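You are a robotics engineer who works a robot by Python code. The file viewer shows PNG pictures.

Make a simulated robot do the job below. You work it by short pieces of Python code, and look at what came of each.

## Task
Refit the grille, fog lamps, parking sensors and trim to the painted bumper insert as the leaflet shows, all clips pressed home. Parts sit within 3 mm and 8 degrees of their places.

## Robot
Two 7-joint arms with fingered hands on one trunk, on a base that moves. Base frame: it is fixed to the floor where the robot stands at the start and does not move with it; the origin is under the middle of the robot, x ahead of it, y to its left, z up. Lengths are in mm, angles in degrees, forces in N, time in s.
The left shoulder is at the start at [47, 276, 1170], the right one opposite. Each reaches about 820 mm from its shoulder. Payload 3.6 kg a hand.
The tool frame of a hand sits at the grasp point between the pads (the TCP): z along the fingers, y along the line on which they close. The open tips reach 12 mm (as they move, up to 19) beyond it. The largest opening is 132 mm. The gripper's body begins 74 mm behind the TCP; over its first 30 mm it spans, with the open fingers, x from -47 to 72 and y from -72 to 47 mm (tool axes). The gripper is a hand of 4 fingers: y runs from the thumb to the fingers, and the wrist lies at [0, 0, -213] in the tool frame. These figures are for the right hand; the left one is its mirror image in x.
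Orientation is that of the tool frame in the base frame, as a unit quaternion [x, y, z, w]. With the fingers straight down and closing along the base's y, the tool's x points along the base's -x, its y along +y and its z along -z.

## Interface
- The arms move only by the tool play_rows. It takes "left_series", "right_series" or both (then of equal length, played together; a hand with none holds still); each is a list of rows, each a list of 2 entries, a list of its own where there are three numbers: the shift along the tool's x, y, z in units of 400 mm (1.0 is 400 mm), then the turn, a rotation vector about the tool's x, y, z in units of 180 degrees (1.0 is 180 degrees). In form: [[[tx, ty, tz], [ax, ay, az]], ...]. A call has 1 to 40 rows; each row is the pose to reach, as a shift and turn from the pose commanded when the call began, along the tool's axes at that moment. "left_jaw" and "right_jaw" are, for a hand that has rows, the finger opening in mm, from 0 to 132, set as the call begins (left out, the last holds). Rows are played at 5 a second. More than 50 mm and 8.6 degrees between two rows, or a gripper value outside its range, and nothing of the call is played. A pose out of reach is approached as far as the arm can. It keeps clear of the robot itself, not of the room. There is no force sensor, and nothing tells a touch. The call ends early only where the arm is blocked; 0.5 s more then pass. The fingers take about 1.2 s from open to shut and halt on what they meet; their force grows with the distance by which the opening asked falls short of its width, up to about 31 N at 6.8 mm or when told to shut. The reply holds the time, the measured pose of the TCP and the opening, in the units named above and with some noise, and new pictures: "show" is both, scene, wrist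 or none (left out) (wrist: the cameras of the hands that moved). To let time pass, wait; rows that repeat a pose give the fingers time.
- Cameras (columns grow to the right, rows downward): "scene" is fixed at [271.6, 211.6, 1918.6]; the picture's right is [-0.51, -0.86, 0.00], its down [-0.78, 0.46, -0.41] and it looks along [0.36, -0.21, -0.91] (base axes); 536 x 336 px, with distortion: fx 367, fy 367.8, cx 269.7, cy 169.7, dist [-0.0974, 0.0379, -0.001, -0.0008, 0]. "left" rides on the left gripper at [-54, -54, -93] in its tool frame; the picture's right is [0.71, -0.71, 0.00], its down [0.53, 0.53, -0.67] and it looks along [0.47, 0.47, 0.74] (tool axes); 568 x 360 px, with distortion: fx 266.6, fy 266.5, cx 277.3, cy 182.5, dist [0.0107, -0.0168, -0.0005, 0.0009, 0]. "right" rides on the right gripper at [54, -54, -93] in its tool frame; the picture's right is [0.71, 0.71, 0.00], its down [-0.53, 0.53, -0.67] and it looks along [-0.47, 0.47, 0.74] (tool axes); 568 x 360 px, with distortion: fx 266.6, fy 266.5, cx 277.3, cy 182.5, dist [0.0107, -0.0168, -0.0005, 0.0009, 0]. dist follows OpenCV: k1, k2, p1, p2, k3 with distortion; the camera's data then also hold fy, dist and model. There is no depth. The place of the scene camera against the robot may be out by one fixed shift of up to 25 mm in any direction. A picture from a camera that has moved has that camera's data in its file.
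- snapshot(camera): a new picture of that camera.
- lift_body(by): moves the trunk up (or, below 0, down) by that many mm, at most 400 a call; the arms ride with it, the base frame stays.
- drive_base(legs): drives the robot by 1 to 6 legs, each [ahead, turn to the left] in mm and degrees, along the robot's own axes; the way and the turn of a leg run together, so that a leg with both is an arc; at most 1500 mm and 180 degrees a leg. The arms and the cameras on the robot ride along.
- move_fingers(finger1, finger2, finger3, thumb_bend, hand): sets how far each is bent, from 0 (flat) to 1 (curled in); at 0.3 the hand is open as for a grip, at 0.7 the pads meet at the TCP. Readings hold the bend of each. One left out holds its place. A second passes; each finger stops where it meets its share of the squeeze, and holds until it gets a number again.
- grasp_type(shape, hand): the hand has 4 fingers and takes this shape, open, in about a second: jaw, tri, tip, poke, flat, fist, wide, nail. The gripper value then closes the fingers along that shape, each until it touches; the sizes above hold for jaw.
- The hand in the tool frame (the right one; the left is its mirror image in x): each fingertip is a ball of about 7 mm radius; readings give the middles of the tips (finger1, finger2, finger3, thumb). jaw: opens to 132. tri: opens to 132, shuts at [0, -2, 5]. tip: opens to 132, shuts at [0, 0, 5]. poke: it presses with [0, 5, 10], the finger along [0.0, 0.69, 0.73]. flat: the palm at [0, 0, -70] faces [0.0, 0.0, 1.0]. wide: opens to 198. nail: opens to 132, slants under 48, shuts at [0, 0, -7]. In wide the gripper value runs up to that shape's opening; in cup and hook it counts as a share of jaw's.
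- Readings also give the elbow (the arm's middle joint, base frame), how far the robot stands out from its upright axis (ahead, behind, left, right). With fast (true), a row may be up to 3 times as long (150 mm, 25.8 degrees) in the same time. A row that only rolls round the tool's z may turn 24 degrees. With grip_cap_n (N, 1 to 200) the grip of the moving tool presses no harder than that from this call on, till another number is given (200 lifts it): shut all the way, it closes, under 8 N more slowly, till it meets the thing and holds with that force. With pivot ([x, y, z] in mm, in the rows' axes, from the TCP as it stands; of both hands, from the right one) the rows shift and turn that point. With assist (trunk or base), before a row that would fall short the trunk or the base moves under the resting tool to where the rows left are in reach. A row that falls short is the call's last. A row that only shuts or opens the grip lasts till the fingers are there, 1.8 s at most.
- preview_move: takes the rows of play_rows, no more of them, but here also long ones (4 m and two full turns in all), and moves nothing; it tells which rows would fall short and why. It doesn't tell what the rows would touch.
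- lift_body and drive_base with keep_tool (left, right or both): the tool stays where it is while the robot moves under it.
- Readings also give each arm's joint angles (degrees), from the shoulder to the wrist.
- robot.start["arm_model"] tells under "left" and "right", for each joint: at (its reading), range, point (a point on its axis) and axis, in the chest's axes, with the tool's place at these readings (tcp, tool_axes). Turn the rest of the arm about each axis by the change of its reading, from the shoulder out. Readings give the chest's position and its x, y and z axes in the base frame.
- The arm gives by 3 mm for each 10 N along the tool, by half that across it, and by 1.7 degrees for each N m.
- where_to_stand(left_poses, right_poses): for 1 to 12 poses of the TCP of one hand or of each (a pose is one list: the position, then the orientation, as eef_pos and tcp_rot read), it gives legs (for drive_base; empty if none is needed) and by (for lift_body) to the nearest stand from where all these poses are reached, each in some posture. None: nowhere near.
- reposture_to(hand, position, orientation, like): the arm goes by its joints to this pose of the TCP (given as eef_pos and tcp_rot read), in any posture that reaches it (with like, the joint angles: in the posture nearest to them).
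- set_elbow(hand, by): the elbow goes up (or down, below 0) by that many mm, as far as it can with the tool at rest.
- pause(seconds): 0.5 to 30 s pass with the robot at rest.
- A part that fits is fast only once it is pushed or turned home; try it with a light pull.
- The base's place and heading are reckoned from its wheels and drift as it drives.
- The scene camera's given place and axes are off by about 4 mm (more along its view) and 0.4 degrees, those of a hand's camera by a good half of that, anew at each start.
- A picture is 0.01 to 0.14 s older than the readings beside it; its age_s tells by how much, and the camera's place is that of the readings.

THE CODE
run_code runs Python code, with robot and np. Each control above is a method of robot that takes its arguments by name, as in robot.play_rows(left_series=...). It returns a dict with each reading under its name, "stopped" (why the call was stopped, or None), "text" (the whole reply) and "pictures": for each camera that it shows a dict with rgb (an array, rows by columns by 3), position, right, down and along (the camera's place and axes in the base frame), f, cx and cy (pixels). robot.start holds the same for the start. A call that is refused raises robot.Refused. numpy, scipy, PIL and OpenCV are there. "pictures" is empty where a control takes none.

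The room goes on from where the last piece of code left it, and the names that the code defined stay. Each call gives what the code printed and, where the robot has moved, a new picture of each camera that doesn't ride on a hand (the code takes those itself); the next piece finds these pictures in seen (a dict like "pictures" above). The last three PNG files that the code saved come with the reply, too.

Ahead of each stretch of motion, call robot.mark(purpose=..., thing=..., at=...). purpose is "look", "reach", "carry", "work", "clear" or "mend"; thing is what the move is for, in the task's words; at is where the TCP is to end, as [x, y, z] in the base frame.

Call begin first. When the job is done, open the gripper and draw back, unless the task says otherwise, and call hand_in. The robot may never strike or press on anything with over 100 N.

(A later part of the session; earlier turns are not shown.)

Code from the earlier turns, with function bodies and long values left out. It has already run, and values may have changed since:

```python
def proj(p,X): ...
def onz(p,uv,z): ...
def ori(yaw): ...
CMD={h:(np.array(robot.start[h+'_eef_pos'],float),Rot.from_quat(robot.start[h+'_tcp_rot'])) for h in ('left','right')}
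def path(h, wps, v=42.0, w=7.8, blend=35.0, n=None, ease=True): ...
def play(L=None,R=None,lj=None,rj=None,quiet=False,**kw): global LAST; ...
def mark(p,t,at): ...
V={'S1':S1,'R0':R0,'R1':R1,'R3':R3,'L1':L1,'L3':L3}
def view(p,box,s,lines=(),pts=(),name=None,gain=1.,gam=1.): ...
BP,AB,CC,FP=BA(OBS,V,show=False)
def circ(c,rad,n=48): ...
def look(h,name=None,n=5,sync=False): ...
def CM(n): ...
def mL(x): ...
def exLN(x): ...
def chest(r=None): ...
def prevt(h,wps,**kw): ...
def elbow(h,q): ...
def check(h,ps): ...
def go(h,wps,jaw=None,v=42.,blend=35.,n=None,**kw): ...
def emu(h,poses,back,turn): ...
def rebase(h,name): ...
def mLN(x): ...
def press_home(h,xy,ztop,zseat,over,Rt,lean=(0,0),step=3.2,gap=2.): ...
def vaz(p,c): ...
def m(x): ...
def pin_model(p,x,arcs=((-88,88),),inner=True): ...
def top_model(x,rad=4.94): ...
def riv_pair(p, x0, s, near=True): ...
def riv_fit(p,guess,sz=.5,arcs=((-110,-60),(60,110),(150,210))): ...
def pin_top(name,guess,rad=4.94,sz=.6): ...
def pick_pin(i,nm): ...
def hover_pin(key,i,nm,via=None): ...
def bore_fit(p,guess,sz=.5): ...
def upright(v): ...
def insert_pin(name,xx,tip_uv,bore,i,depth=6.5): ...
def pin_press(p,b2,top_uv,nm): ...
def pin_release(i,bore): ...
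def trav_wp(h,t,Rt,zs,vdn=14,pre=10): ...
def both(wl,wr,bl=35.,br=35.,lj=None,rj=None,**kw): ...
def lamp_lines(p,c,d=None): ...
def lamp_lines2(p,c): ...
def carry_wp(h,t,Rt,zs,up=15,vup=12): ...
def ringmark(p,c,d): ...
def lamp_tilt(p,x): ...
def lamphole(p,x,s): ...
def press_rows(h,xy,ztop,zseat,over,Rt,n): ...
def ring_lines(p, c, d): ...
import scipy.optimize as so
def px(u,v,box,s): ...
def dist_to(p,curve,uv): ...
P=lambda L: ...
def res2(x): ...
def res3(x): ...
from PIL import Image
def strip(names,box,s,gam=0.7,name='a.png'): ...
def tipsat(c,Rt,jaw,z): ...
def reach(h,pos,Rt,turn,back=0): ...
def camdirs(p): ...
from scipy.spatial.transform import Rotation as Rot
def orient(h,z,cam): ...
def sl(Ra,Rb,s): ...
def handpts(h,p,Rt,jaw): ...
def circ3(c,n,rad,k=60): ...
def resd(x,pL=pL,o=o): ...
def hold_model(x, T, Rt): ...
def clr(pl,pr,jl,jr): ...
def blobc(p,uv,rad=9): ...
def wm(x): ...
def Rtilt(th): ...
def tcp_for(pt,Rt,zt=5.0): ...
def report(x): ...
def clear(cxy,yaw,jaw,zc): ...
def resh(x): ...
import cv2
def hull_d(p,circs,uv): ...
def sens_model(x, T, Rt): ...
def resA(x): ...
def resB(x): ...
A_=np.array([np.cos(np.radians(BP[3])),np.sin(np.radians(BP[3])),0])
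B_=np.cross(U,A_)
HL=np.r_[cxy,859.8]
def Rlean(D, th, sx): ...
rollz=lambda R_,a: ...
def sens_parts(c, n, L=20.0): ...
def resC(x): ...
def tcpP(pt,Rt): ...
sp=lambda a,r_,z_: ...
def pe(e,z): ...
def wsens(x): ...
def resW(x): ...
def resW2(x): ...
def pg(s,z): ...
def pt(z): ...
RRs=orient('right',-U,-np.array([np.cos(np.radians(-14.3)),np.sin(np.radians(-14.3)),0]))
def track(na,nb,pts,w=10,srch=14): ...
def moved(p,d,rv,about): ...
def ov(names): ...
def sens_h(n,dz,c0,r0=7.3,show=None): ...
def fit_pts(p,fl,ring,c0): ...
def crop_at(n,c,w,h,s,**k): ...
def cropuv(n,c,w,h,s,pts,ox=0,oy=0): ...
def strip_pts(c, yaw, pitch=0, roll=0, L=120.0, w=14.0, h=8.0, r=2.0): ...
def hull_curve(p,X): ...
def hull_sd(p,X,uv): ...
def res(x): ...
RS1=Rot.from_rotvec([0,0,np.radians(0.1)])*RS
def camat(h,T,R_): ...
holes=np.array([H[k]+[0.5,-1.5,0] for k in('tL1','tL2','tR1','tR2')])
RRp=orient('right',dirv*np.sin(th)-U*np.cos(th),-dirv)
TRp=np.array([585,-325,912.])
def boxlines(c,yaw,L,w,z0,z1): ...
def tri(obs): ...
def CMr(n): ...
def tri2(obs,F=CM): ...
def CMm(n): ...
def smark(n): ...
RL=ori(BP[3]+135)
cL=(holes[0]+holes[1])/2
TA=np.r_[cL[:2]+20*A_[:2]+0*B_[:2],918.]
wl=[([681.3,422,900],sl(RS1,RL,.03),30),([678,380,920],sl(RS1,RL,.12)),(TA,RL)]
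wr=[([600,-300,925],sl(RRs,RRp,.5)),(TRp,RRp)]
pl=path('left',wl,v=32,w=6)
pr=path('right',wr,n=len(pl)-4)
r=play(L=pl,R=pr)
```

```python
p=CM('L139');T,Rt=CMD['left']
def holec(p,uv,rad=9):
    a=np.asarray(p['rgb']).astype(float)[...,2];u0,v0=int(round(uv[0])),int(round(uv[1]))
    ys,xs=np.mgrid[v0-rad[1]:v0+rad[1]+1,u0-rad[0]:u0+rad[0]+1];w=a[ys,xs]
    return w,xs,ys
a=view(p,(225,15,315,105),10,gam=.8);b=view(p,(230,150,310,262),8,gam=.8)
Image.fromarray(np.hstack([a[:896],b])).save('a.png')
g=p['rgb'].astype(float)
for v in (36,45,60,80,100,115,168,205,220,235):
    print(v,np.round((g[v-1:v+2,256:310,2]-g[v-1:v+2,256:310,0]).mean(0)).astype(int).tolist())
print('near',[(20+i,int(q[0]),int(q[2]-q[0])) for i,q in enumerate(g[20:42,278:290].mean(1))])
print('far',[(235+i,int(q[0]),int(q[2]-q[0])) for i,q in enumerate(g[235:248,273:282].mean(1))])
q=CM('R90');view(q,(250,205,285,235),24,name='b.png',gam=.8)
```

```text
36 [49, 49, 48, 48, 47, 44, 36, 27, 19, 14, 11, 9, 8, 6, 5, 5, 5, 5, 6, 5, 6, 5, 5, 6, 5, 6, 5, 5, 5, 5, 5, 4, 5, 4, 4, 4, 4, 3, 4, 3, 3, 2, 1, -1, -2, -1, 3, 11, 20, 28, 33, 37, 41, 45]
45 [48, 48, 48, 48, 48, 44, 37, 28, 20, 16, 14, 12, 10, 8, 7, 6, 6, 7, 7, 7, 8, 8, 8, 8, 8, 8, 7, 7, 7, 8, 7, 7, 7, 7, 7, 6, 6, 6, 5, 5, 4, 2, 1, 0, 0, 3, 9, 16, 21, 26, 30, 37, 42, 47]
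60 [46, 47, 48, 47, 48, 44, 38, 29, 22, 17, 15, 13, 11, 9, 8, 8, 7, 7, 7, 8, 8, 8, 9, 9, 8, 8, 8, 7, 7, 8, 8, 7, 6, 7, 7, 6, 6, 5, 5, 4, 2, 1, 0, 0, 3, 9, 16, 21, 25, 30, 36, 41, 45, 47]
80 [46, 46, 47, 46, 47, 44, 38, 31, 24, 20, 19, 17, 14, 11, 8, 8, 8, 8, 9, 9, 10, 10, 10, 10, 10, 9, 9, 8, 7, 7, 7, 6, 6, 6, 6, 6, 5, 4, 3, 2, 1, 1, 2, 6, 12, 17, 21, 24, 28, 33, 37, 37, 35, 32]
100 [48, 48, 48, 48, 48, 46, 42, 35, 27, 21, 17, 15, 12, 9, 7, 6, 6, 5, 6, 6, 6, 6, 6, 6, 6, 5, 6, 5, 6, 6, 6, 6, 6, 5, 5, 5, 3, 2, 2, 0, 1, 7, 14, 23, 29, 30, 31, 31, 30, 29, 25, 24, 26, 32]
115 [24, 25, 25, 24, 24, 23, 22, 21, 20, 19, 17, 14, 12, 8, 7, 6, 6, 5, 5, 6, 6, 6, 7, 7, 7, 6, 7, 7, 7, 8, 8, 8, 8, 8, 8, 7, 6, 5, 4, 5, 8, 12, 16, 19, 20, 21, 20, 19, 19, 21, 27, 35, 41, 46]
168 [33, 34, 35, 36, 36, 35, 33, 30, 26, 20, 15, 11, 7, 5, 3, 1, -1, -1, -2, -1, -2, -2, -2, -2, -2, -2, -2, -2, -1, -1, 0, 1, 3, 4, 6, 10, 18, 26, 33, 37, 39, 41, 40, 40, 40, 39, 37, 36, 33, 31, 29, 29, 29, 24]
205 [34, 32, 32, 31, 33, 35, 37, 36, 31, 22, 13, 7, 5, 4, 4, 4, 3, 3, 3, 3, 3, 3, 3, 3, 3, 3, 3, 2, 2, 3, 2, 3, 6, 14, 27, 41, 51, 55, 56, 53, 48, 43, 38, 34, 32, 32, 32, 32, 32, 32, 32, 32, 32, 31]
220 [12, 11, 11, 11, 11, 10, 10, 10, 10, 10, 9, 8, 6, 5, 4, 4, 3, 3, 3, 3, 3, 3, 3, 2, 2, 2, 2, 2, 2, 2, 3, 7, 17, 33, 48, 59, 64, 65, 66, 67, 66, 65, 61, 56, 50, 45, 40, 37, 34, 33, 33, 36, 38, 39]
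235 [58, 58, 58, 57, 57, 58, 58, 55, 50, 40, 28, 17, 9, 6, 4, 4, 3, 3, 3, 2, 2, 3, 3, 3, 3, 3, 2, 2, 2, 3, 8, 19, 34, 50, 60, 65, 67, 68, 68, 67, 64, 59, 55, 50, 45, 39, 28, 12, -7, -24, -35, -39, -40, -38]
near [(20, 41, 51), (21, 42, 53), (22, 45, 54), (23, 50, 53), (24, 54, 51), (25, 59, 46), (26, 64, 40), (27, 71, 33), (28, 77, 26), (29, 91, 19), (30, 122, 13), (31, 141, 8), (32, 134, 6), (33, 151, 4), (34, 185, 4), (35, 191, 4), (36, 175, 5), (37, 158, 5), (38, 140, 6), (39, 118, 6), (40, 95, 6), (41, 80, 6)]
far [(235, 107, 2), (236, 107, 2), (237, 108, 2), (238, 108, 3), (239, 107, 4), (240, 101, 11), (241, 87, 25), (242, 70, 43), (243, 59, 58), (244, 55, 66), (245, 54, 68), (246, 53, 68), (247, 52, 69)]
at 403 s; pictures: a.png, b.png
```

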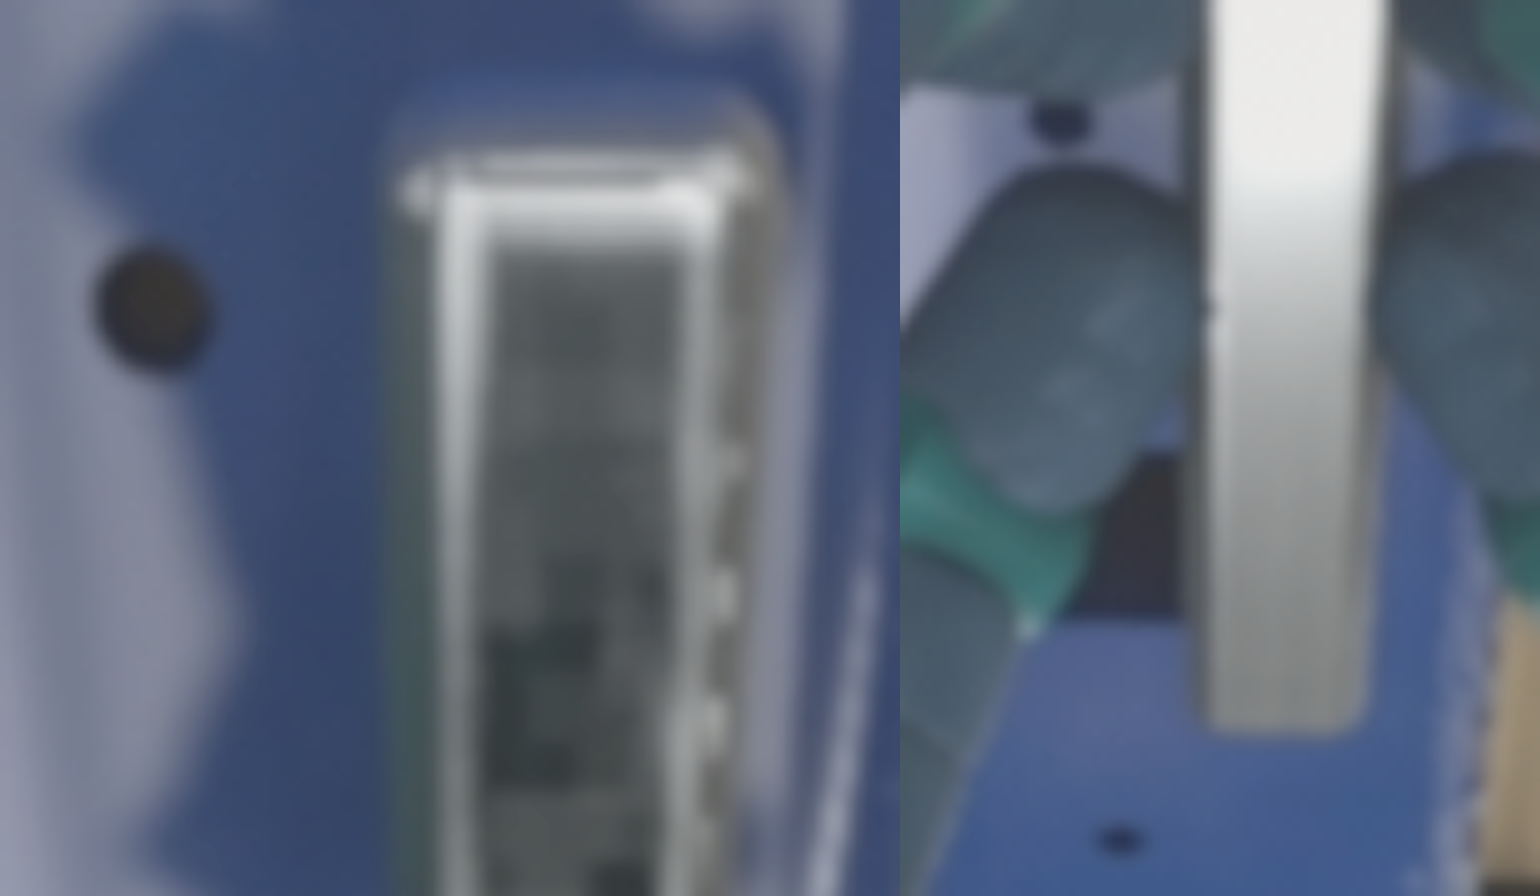

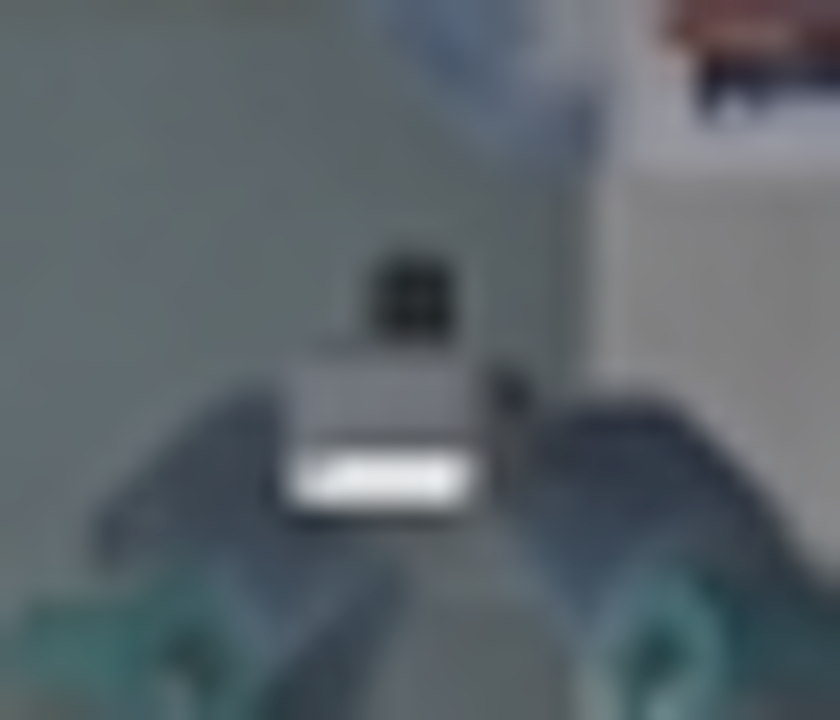

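```python
p=CM('L139');T,Rt=CMD['left']
box=(225,15,315,105);s=10;hn=P([(154,309)])[0]
box=(230,150,310,262);s=8;hf=P([(1061-900,122)])[0];hr=P([(1120-900,841)])[0]
for z in (859.9,861,862):
    a,b,c=onz(p,hn,z),onz(p,hf,z),onz(p,hr,z)
    print(z,np.round(a,2),np.round(b,2),np.round(c,2),'d',np.linalg.norm(a-b).round(2),np.linalg.norm(b-c).round(2),'yaw',np.degrees(np.arctan2(*(a-b)[1::-1])).round(2),np.degrees(np.arctan2(*(a-c)[1::-1])).round(2))
e139=np.array([(262.7,45),(303.3,45),(262.9,60),(302.3,60),(263.0,80),(300.3,80),(263.7,100),(298.5,100),(265.3,168),(292.2,168),(265.2,205),(290.2,205),(289.0,220),(265.6,235),(288.2,235),(277,241.4),(283,22.5)])
def fit_strip(p,e,hl,x0):
    def res(x):
        X=strip_pts(x[:3],x[3],x[4],L=120,w=x[5])
        R_=Rot.from_euler('ZYX',[x[3],x[4],0],degrees=True)
        h=x[:3]+R_.apply(HL)
        d=hull_sd(p,X,e);d[-1]*=.4
        return np.r_[d,(proj(p,h)[1]-hl)*.7,x[4]*.5,(x[5]-14)*3]
    o=so.least_squares(res,x0);return o
# highlight point in strip coordinates from L133
pb=CM('L133');h=onz(pb,np.array([279,23.6]),822.97-.15);HL=Rot.from_euler('z',5.62,degrees=True).apply(h-[681.47,425.7,822.97]);HL[1]=0;print('HL',HL)
o=fit_strip(p,e139,34.75,[T[0],T[1],T[2]-4,84.3,0,14]);print(np.round(o.x,2).tolist(),np.round(o.fun,1))
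xs=o.x;d=xs[:3]-T;print('offset a,b,z',d@A_,d@B_,d[2])
X=strip_pts(xs[:3],xs[3],xs[4]);view(p,(207,0,347,270),4,[hull_curve(p,X)],name='a.png',gam=.7)
```

```text
859.9 [647.4  75.6 859.9] [639.   -3.8 859.9] [ 626.8 -119.5  859.9] d 79.88 116.34 yaw 83.96 83.97
861 [647.6  75.9 861. ] [639.2  -3.  861. ] [ 627.1 -117.8  861. ] d 79.3 115.51 yaw 83.96 83.97
862 [647.7  76.2 862. ] [639.4  -2.2 862. ] [ 627.4 -116.3  862. ] d 78.78 114.75 yaw 83.96 83.97
HL [57.   0.  -0.1]
[663.94, 34.09, 913.84, 83.01, -0.12, 13.96] [ 0.2  0.3  0.2  0.5  0.3  0.1 -0.1 -0.2 -0.8 -1.1 -0.1 -0.1 -0.2 -0.1  0.2  0.1 -0.6  0.4 -0.1 -0.1]
offset a,b,z 0.17652743945602706 -0.607990278063196 -4.161927514914396
at 403 s; pictures: a.png
```

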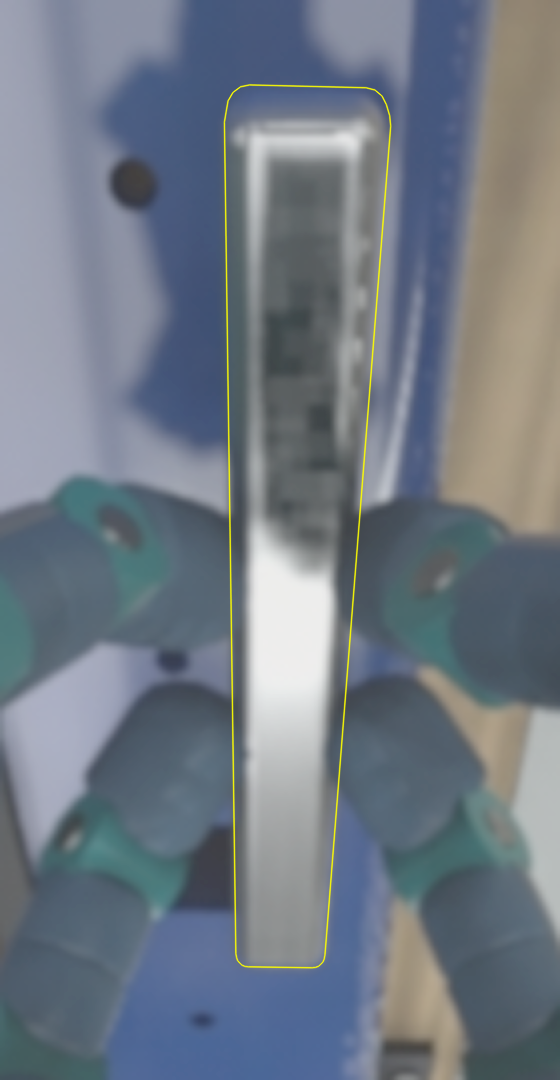

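```python
def ortho(p,c,half,res=.25):
    g=np.arange(-half,half+res/2,res);xx,yy=np.meshgrid(g,g);X=np.c_[c[0]+xx.ravel(),c[1]+yy.ravel(),np.full(xx.size,c[2])]
    uv=proj(p,X).astype(np.float32).reshape(len(g),len(g),2)
    return cv2.remap(p['rgb'].astype(np.float32),uv[...,0],uv[...,1],cv2.INTER_CUBIC)
def reg(pa,pb,pts,res=.25,show=None):
    out=[];ims=[]
    for c,half in pts:
        A=ortho(pa,c,half,res);B=ortho(pb,c,half,res)
        a=cv2.GaussianBlur(A.mean(2),(0,0),1.5);b=cv2.GaussianBlur(B.mean(2),(0,0),1.5)
        W=np.eye(2,3,dtype=np.float32)
        try: cc,W=cv2.findTransformECC(a,b,W,cv2.MOTION_TRANSLATION,(3,100,1e-6),None,1)
        except Exception: cc=0
        out.append([W[0,2]*res,W[1,2]*res,cc]);ims.append(cv2.resize(np.vstack([A,B]),(240,480)))
    if show: Image.fromarray(np.clip(np.hstack(ims),0,255).astype(np.uint8)).save(show)
    return np.array(out)
RL1=Rot.from_euler('z',0.95,degrees=True)*RL
TB=np.array([643.05,36.5,887.])
mark('carry','left trim strip',[643.05,36.5,874])
r=go('left',[([644,36.4,898],RL1,16),(TB,RL1,8)],blend=6)
look('left','L140',n=8);look('right','R91',n=8)
print(smark('L140'))
pa=CM('L139');pb=CM('L140')
LM=[(onz(pa,np.array([403/2.4,40/2.4]),863.9),7),(onz(pa,np.array([327/2.4,119/2.4]),866),13),(onz(pa,np.array([127/2.4,120/2.4]),866),13),(onz(pa,hr,859.9),7),(onz(pa,np.array([425/2.4,205/2.4]),863.9),6)]
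print(np.round(reg(pa,pb,LM,show='c.png'),2).tolist())
view(pb,(0,0,568,360),2.4,[(proj(pb,circ(x,3.1)),1) for x in ([647.4,75.6,859.9],[639,-3.8,859.9])],name='a.png',gam=.7)
view(CM('R91'),(260,180,300,215),24,name='b.png',gam=.8)
```

```text
left t 404.4 at [641.9  36.5 886.4] err [-1.1  0.  -0.6] rot [ 0.   0.1 -0.1] w 22.2 q [ 85.  52. -82. 115. -91.  79. 135.]
look left L140 cmd [643.   36.5 887. ] cam-cmd [0.7 0.4 0.4] [0.29, 0.15, -0.13] eef-cmd [-1.1  0.  -0.6] [0.05, 0.1, -0.07]
look right R91 cmd [ 585. -325.  912.] cam-cmd [-0.2 -0.5 -0.1] [0.03, 0.25, -0.21] eef-cmd [ 0.8 -0.9  0.1] [0.1, 0.33, -0.23]
(np.float64(34.24), np.float64(242.19))
[[-1.13, 0.4, 0.97], [-0.45, -0.1, 0.96], [-0.78, -0.17, 0.98], [0.27, 0.19, 0.99], [-0.91, 0.2, 0.97]]
at 404 s; pictures: scene, c.png, a.png, b.png
```

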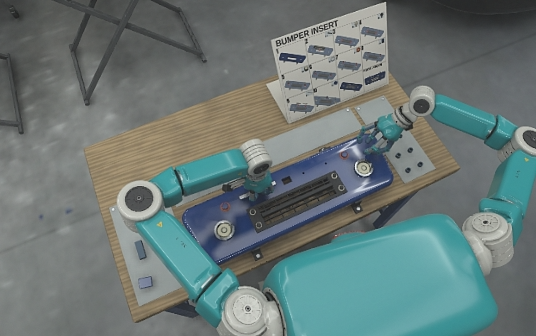

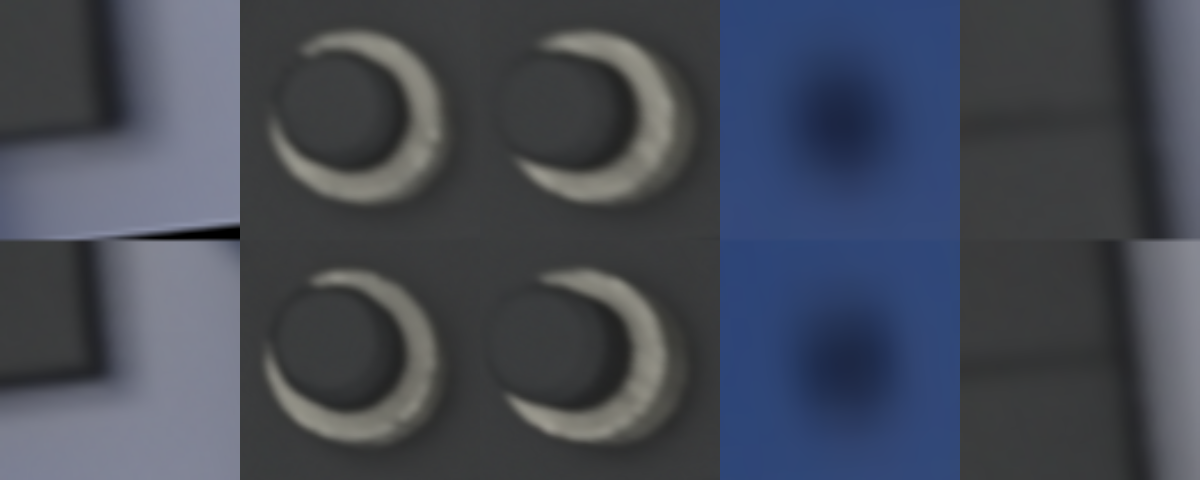

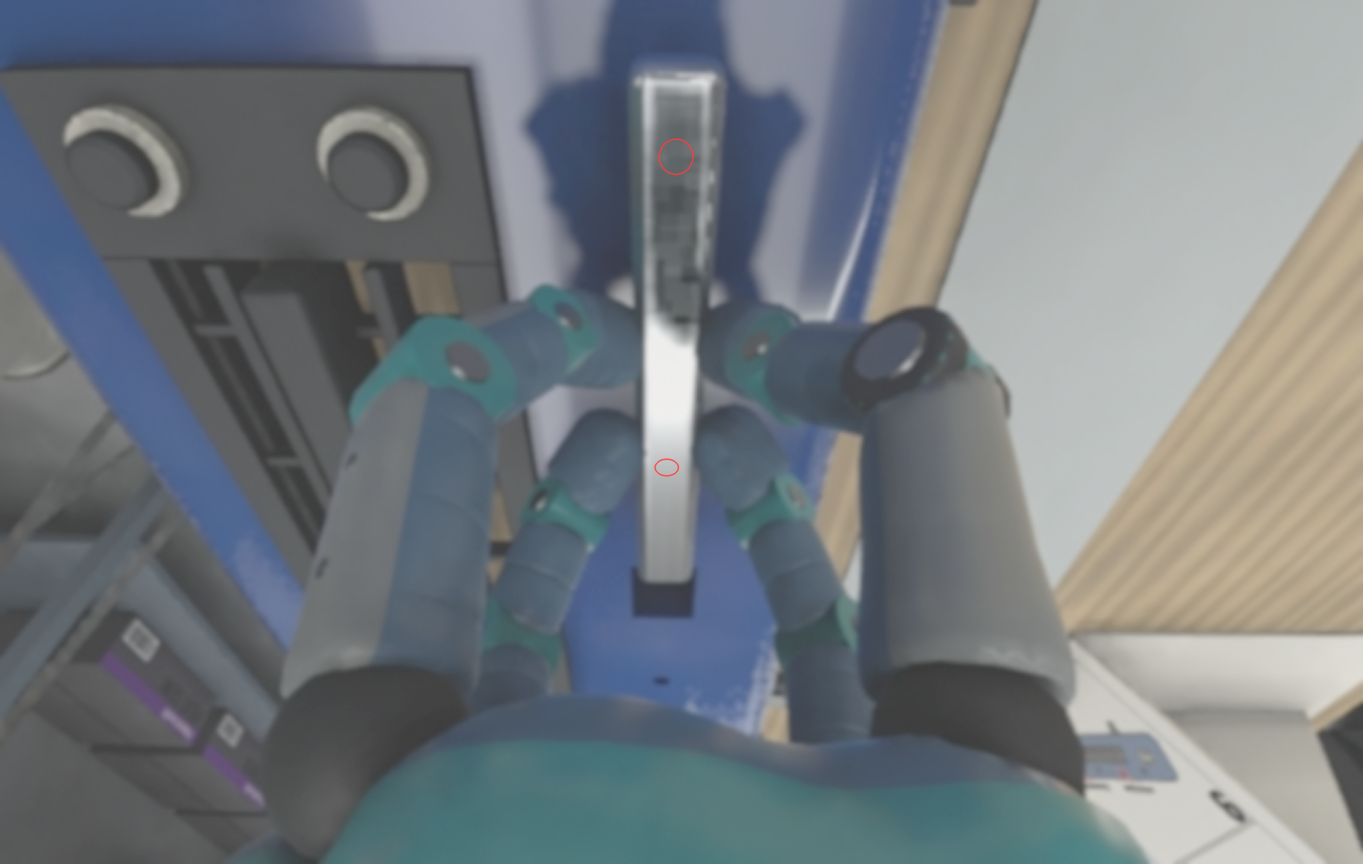

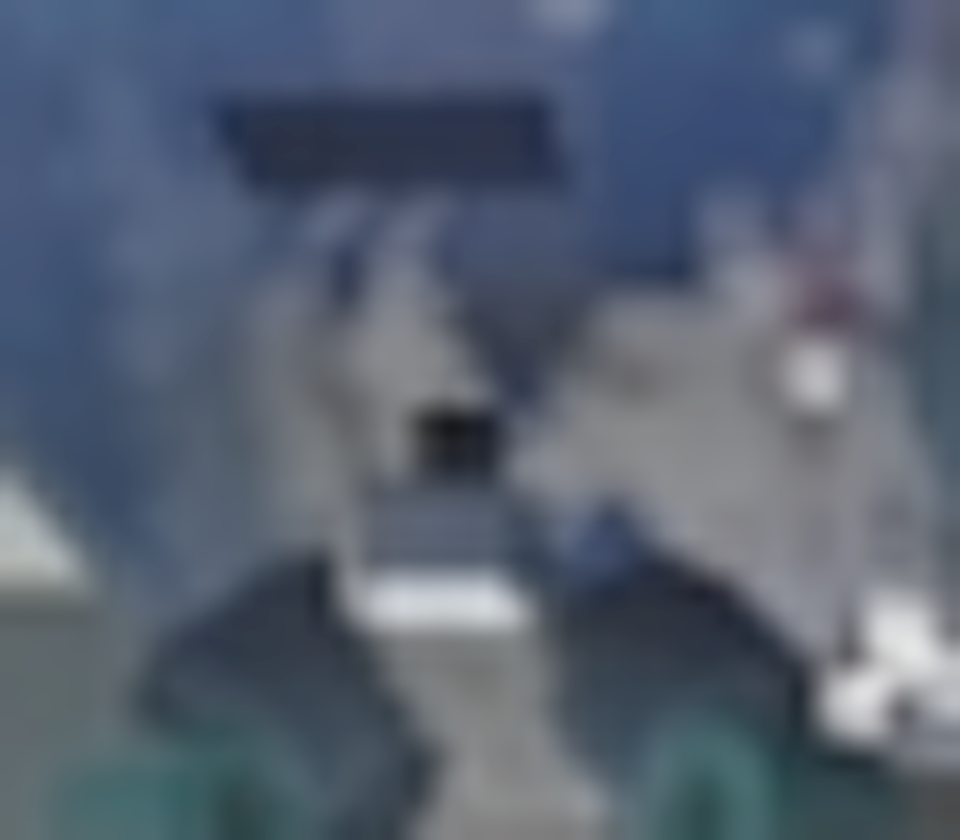

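```python
def edges_strip(n,rows=(45,60,80,100,168,205,220,235)):
    p=CM(n);g=p['rgb'].astype(float);out=[]
    for v in rows:
        pr=(g[v-1:v+2,256:312,2]-g[v-1:v+2,256:312,0]).mean(0);d=np.diff(pr)
        i=np.argmin(d[2:14])+2;j=np.argmax(d[28:52])+28
        f=lambda k:k+(d[k-1]-d[k+1])/(2*(d[k-1]-2*d[k]+d[k+1]))+256.5
        out+= [(f(i),v,d[i]),(f(j),v,d[j])]
    return np.array(out)
for n in ('L139','L140'): print(n,np.round(edges_strip(n),1).tolist())
g=V['L140']['rgb'].astype(float)
print('near',[(20+i,int(q[0]),int(q[2]-q[0])) for i,q in enumerate(g[20:42,278:290].mean(1))])
Image.fromarray(np.hstack([view(CM(n),(247,10,317,100),8,gam=.8) for n in ('L139','L140')])).save('a.png')
```

```text
L139 [[262.7, 45.0, -8.7], [302.4, 45.0, 7.0], [262.5, 60.0, -9.0], [301.3, 60.0, 7.3], [262.8, 80.0, -7.0], [300.0, 80.0, 5.3], [263.4, 100.0, -8.3], [298.4, 100.0, 9.3], [265.0, 168.0, -5.3], [292.4, 168.0, 8.3], [265.0, 205.0, -9.0], [290.2, 205.0, 14.0], [267.7, 220.0, -1.7], [288.9, 220.0, 15.7], [265.6, 235.0, -12.7], [288.1, 235.0, 16.0]]
L140 [[261.6, 45.0, -3.0], [302.0, 45.0, 7.0], [261.0, 60.0, -2.7], [300.6, 60.0, 6.0], [262.0, 80.0, -2.3], [298.9, 80.0, 5.3], [266.8, 100.0, -4.0], [298.2, 100.0, 4.7], [268.0, 168.0, -3.0], [288.3, 168.0, 2.0], [265.2, 205.0, -6.0], [290.4, 205.0, 8.3], [265.5, 220.0, -11.0], [289.1, 220.0, 12.7], [265.2, 235.0, -9.7], [288.3, 235.0, 12.7]]
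near [(20, 35, 36), (21, 36, 40), (22, 39, 44), (23, 42, 47), (24, 45, 47), (25, 51, 43), (26, 58, 39), (27, 65, 33), (28, 73, 27), (29, 92, 20), (30, 120, 14), (31, 134, 9), (32, 135, 6), (33, 155, 4), (34, 175, 4), (35, 169, 4), (36, 151, 4), (37, 136, 5), (38, 123, 5), (39, 107, 6), (40, 92, 6), (41, 87, 6)]
at 404 s; pictures: a.png
```

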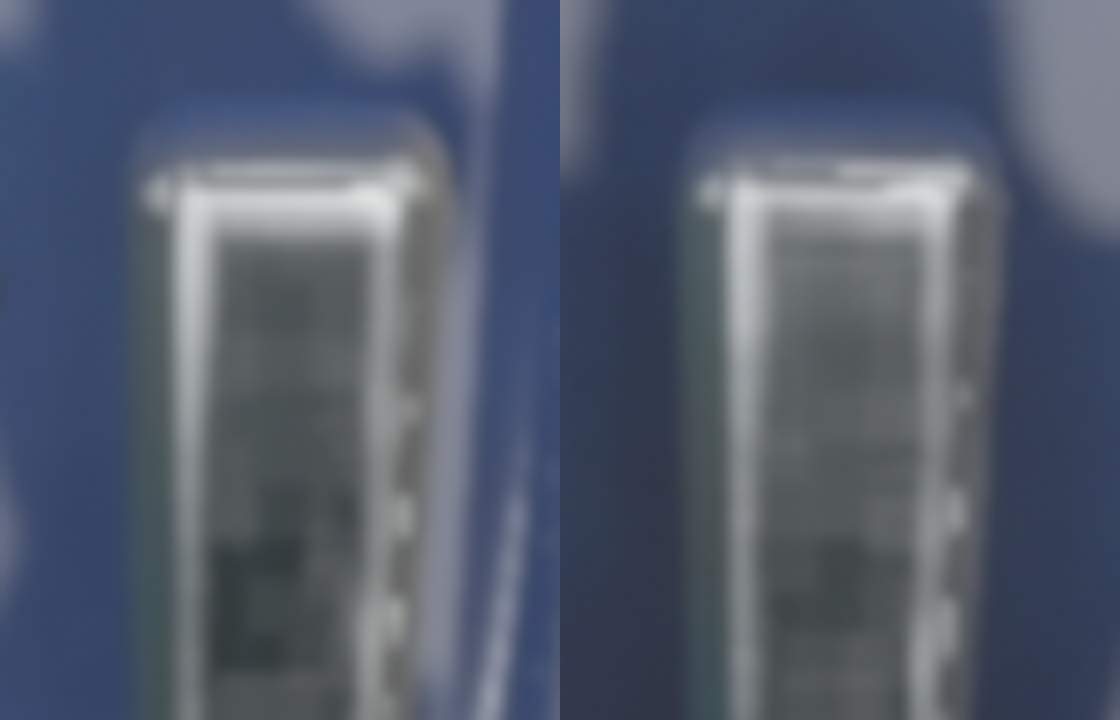

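```python
RL1=Rot.from_euler('z',1.05,degrees=True)*RL
r=go('left',[([642.85,36.5,883],RL1,3),([642.85,36.5,877.3],RL1,2)],blend=0)
print(r['left_fingertips'])
look('left','L141',n=8);look('right','R92',n=8)
print(smark('L141'),np.round(edges_strip('L141',(45,60,220,235)),1).tolist())
pb=CM('L141')
print(np.round(reg(pa,pb,LM),2).tolist())
view(pb,(0,0,568,360),2.4,[(proj(pb,circ(x,3.1)),1) for x in ([647.4,75.6,859.9],[639,-3.8,859.9])],name='a.png',gam=.7)
view(CM('R92'),(260,180,300,215),24,name='b.png',gam=.8)
```

```text
left t 406.1 at [642.9  35.9 876.4] err [ 0.  -0.6 -0.9] rot [ 0.   0.1 -0.2] w 21.9 q [ 84.  52. -83. 115. -92.  78. 135.]
[[-14.9, 0.0, 4.7], [-0.5, 15.9, 5.3], [15.5, 0.1, 3.9], [0.6, -15.6, 4.1]]
look left L141 cmd [642.9  36.5 877.3] cam-cmd [ 1.6 -0.2  0.8] [0.12, 0.13, -0.22] eef-cmd [ 0.  -0.6 -0.9] [0.05, 0.1, -0.17]
look right R92 cmd [ 585. -325.  912.] cam-cmd [-0.2 -0.5 -0. ] [0.03, 0.25, -0.21] eef-cmd [ 0.7 -0.9  0.1] [0.1, 0.33, -0.23]
(np.float64(35.05), np.float64(239.92)) [[266.8, 45.0, -2.3], [301.8, 45.0, 5.3], [265.3, 60.0, -2.0], [300.7, 60.0, 5.0], [266.6, 220.0, -6.7], [289.2, 220.0, 8.7], [266.2, 235.0, -11.0], [288.1, 235.0, 12.7]]
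[[-1.07, 0.43, 0.97], [-0.66, -0.27, 0.95], [-0.85, -0.45, 0.92], [5.5, -1.34, 0.0], [-0.47, 3.35, 0.98]]
at 406 s; pictures: scene, a.png, b.png
```

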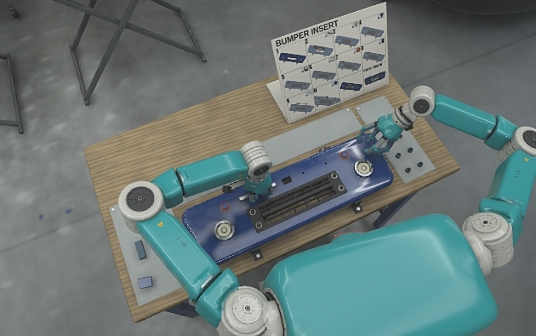

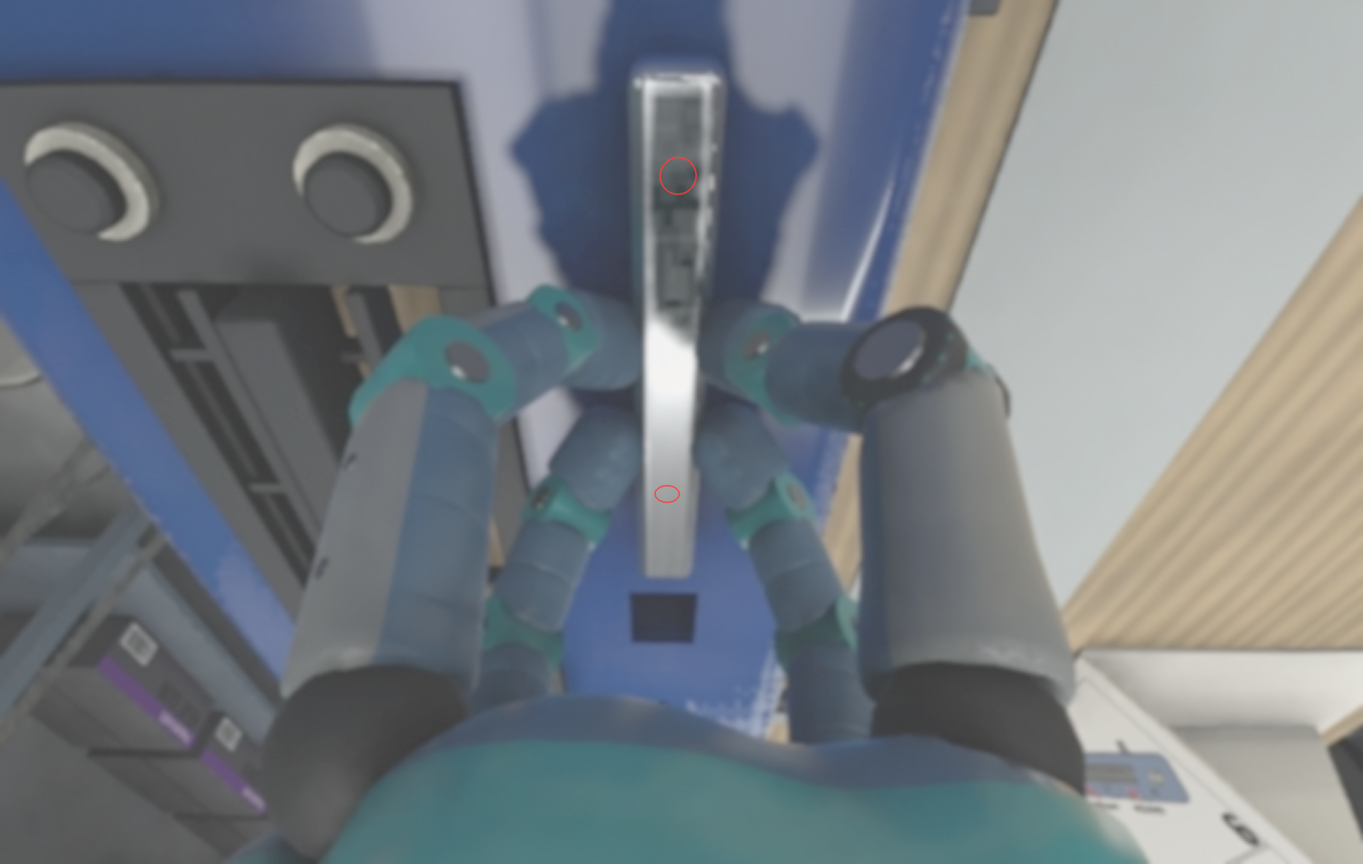

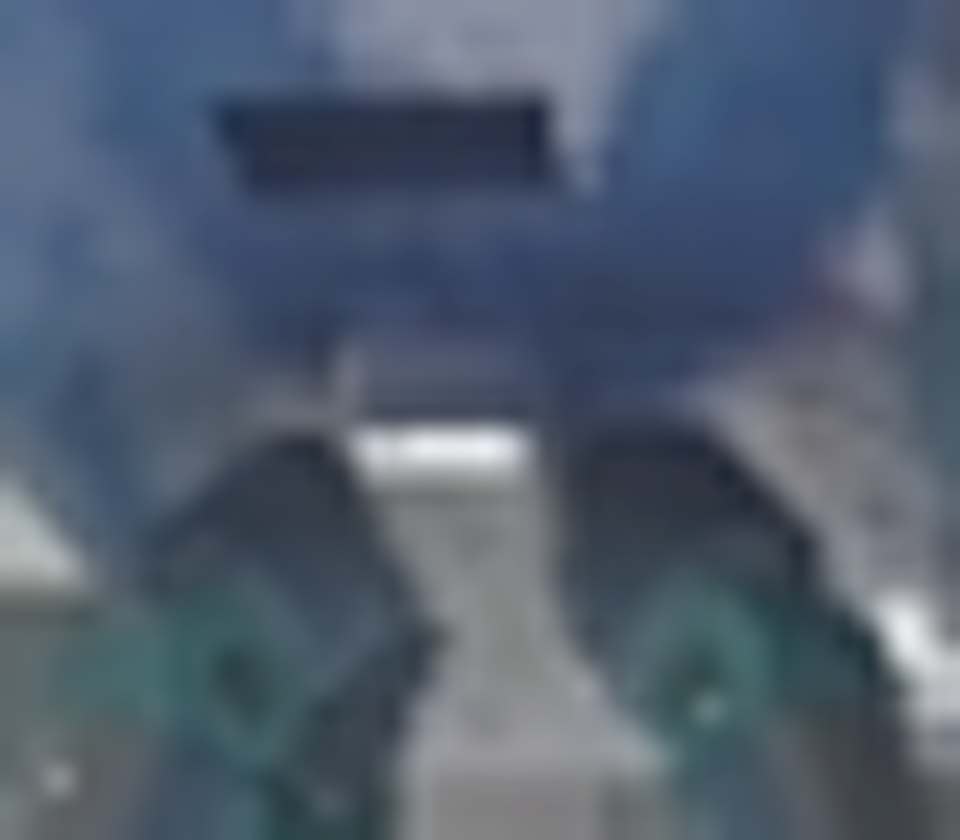

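```python
r=go('left',[([642.7,36.5,873.0],RL1,2)],blend=0)
print(r['left_fingertips'])
look('left','L142',n=8);look('right','R93',n=8)
print(smark('L142'),np.round(edges_strip('L142',(45,60,220,235)),1).tolist())
pb=CM('L142')
print(np.round(reg(pa,pb,LM[:3]),2).tolist())
strip(['L141','L142'],(207,0,347,280),4)
view(CM('R93'),(260,180,300,215),24,name='b.png',gam=.8)
```

```text
left t 407.4 at [644.2  36.7 871.9] err [ 1.5  0.2 -1.1] rot [-0.   0.3 -0.2] w 21.9 q [ 84.  52. -83. 115. -92.  78. 135.]
[[-14.9, 0.0, 4.7], [-0.5, 15.9, 5.3], [15.5, 0.1, 3.9], [0.6, -15.6, 4.1]]
look left L142 cmd [642.7  36.5 873. ] cam-cmd [ 2.4 -0.2  0.8] [0.12, 0.2, -0.26] eef-cmd [ 1.5  0.2 -1.1] [-0.01, 0.26, -0.17]
look right R93 cmd [ 585. -325.  912.] cam-cmd [-0.3 -0.5 -0. ] [0.03, 0.25, -0.21] eef-cmd [ 0.7 -0.9  0.1] [0.1, 0.33, -0.23]
(np.float64(34.32), np.float64(241.03)) [[259.5, 45.0, -2.0], [300.8, 45.0, 4.7], [264.5, 60.0, -2.3], [300.5, 60.0, 4.7], [266.8, 220.0, -5.7], [289.2, 220.0, 7.0], [265.9, 235.0, -9.7], [288.1, 235.0, 12.0]]
[[-1.39, 0.46, 0.97], [-1.07, -0.38, 0.95], [-1.23, -0.59, 0.86]]
at 407 s; pictures: scene, a.png, b.png
```

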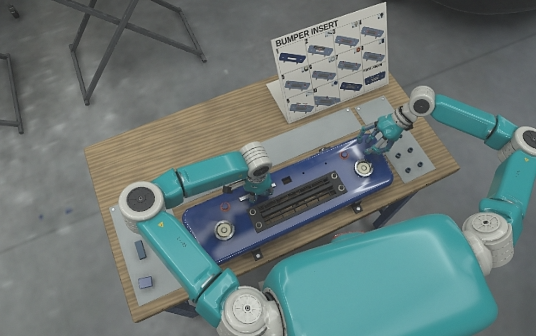

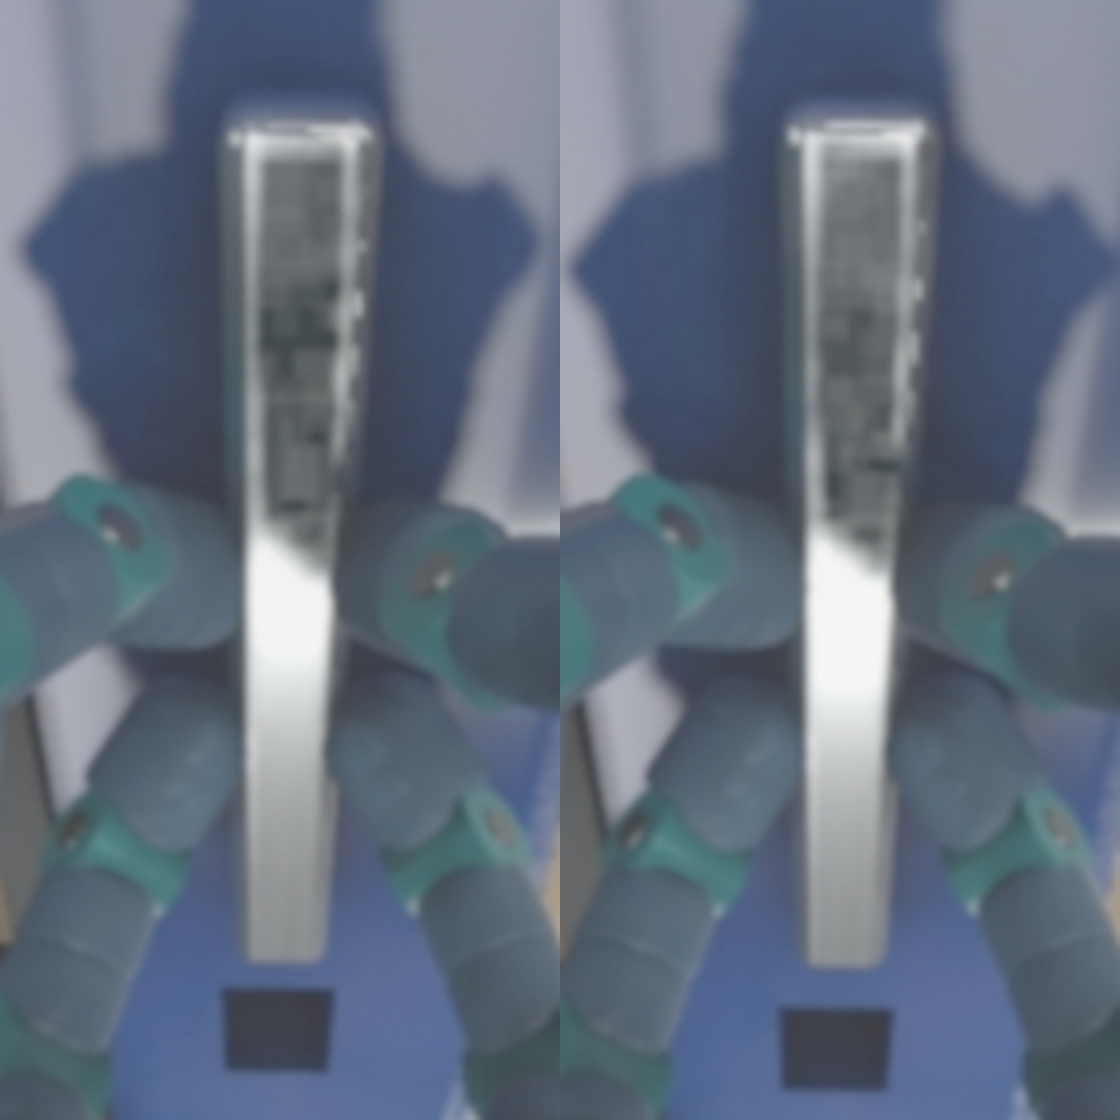

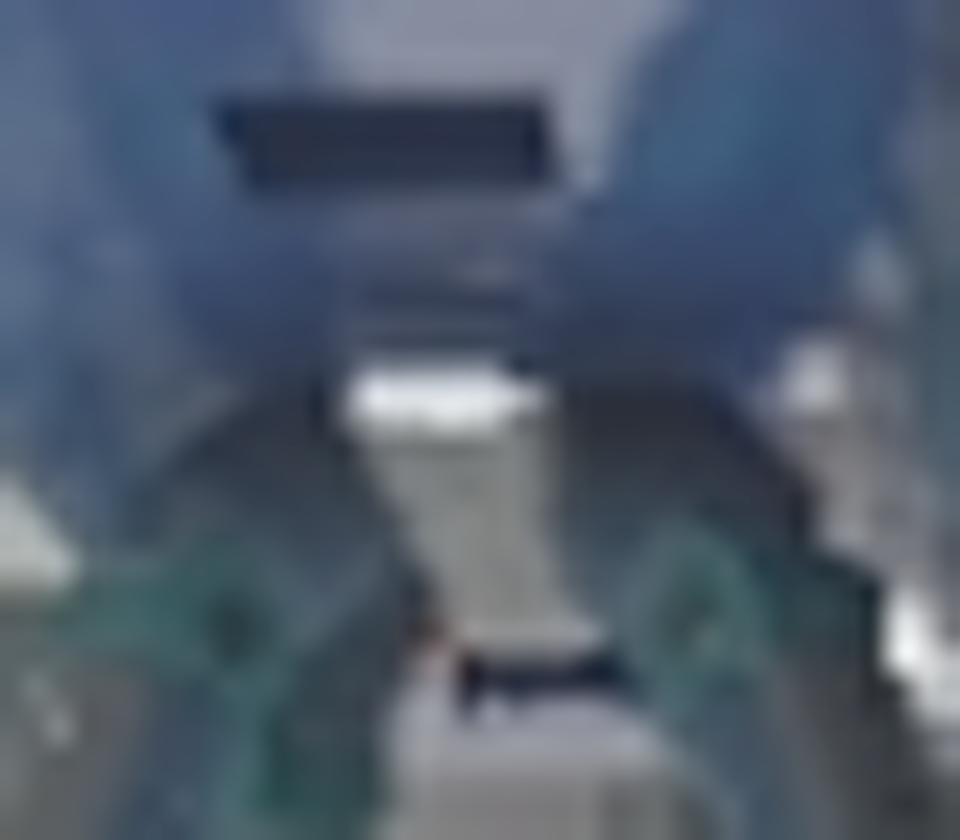

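```python
mark('clear','left trim strip',[644,56,892])
r=play(L=[CMD['left']],lj=32)
r=go('left',[([642.5,38,887],RL1,9),([644.3,56,892],RL1,14)],blend=5)
look('left','L143',n=8)
strip(['L142','L143'],(207,0,347,280),4)
```

```text
left t 408.4 at [644.6  36.9 872. ] err [ 1.9  0.4 -1. ] rot [ 0.   0.1 -0.2] w 30.4 q [ 84.  52. -83. 115. -92.  78. 135.]
left t 409.6 at [643.6  55.7 892.3] err [-0.7 -0.3  0.3] rot [ 0.   0.1 -0.2] w 31.8 q [ 86.  56. -83. 118. -89.  78. 134.]
look left L143 cmd [644.3  56.  892. ] cam-cmd [2.1 0.2 1.1] [0.02, 0.25, -0.11] eef-cmd [-0.7 -0.3  0.3] [0.05, 0.1, -0.17]
at 410 s; pictures: scene, a.png
```

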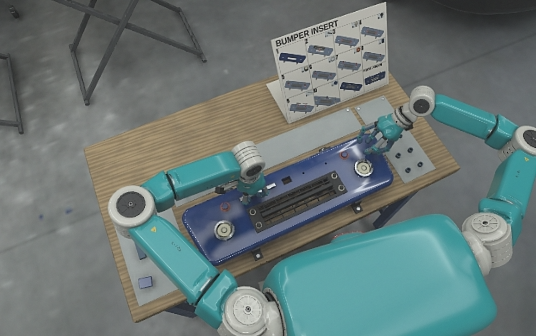

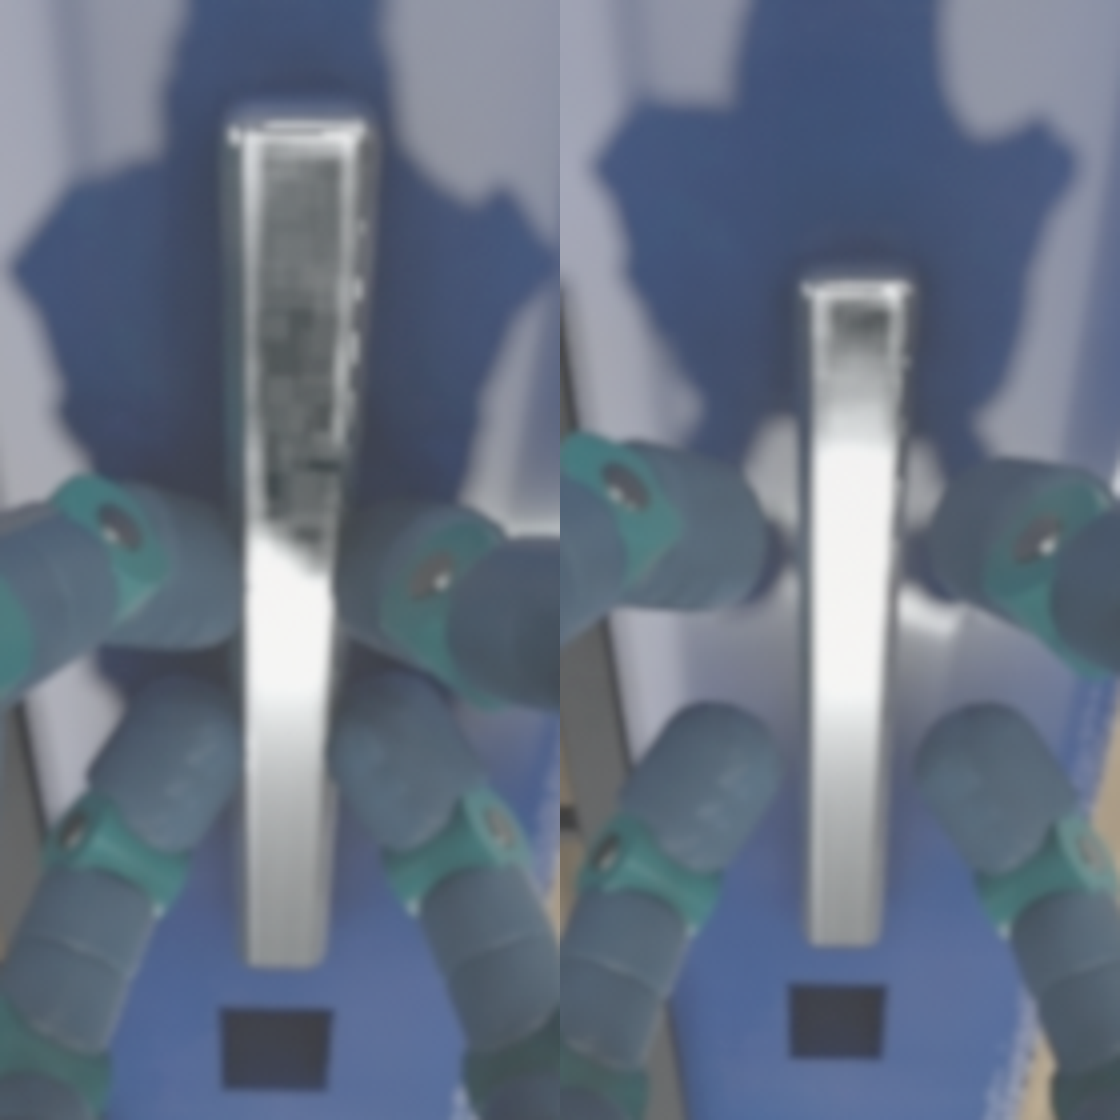

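```python
pn=np.array([646.6,75.6]);pf=np.array([638.3,-3.8])
mark('work','left trim strip',[*pn,881.7])
r=go('left',[([*pn,889.],RL1,6)],jaw=0,grip_cap_n=12)
r=go('left',[([*pn,873.2],RL1,3.6)])
print(r['left_fingertips'])
look('left','L144',n=4);look('right','R94',n=8)
mark('work','left trim strip',[*pf,881.7])
wp=[([*pn,891.],RL1,9),([*pf,891.],RL1,26),([*pf,884.],RL1,6),([*pf,873.2],RL1,3.6)]
r=go('left',wp,blend=[5,5,0])
print(r['left_fingertips'])
look('left','L145',n=4);look('right','R95',n=8)
strip(['L144','L145'],(207,0,347,280),4)
Image.fromarray(np.hstack([view(CM(n),(264,182,294,212),16,gam=.8) for n in ('R93','R94','R95')])).save('b.png')
```

```text
left t 411.0 at [646.8  74.6 887.6] err [ 0.2 -1.  -1.4] rot [ 0.   0.1 -0.2] w 1.5 q [ 85.  60. -83. 119. -90.  78. 132.]
left t 412.5 at [644.6  77.4 883.8] err [-2.   1.8 10.6] rot [ 0.1 -0.2 -0.2] w 0.0 q [ 84.  59. -83. 119. -91.  78. 132.]
[[-5.4, -0.1, 5.8], [0.3, 5.4, 6.5], [7.0, 0.3, 6.0], [-0.1, -4.8, 6.1]]
look left L144 cmd [646.6  75.6 873.2] cam-cmd [ 1.   0.8 11.5] [0.2, -0.17, -0.12] eef-cmd [-2.   1.8 10.6] [0.06, -0.15, -0.17]
look right R94 cmd [ 585. -325.  912.] cam-cmd [-1.2  1.6 -0.7] [-0.0, 0.17, -0.17] eef-cmd [-1.9  0.3  0.4] [-0.12, 0.14, -0.22]
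left t 415.0 at [638.4  -4.2 883.1] err [ 0.1 -0.4  9.9] rot [ 0.  -0.3 -0.2] w 0.0 q [ 87.  45. -82. 110. -90.  80. 138.]
[[-5.4, -0.1, 5.8], [0.3, 5.4, 6.5], [7.0, 0.3, 6.0], [-0.1, -4.8, 6.1]]
look left L145 cmd [638.3  -3.8 873.2] cam-cmd [ 1.4 -0.1 11.1] [0.1, -0.26, -0.16] eef-cmd [ 0.1 -0.4  9.9] [0.01, -0.26, -0.17]
look right R95 cmd [ 585. -325.  912.] cam-cmd [-0.7  0.6  0.9] [-0.0, 0.22, -0.22] eef-cmd [-0.3  0.4  1. ] [-0.12, 0.14, -0.22]
at 415 s; pictures: scene, a.png, b.png
```

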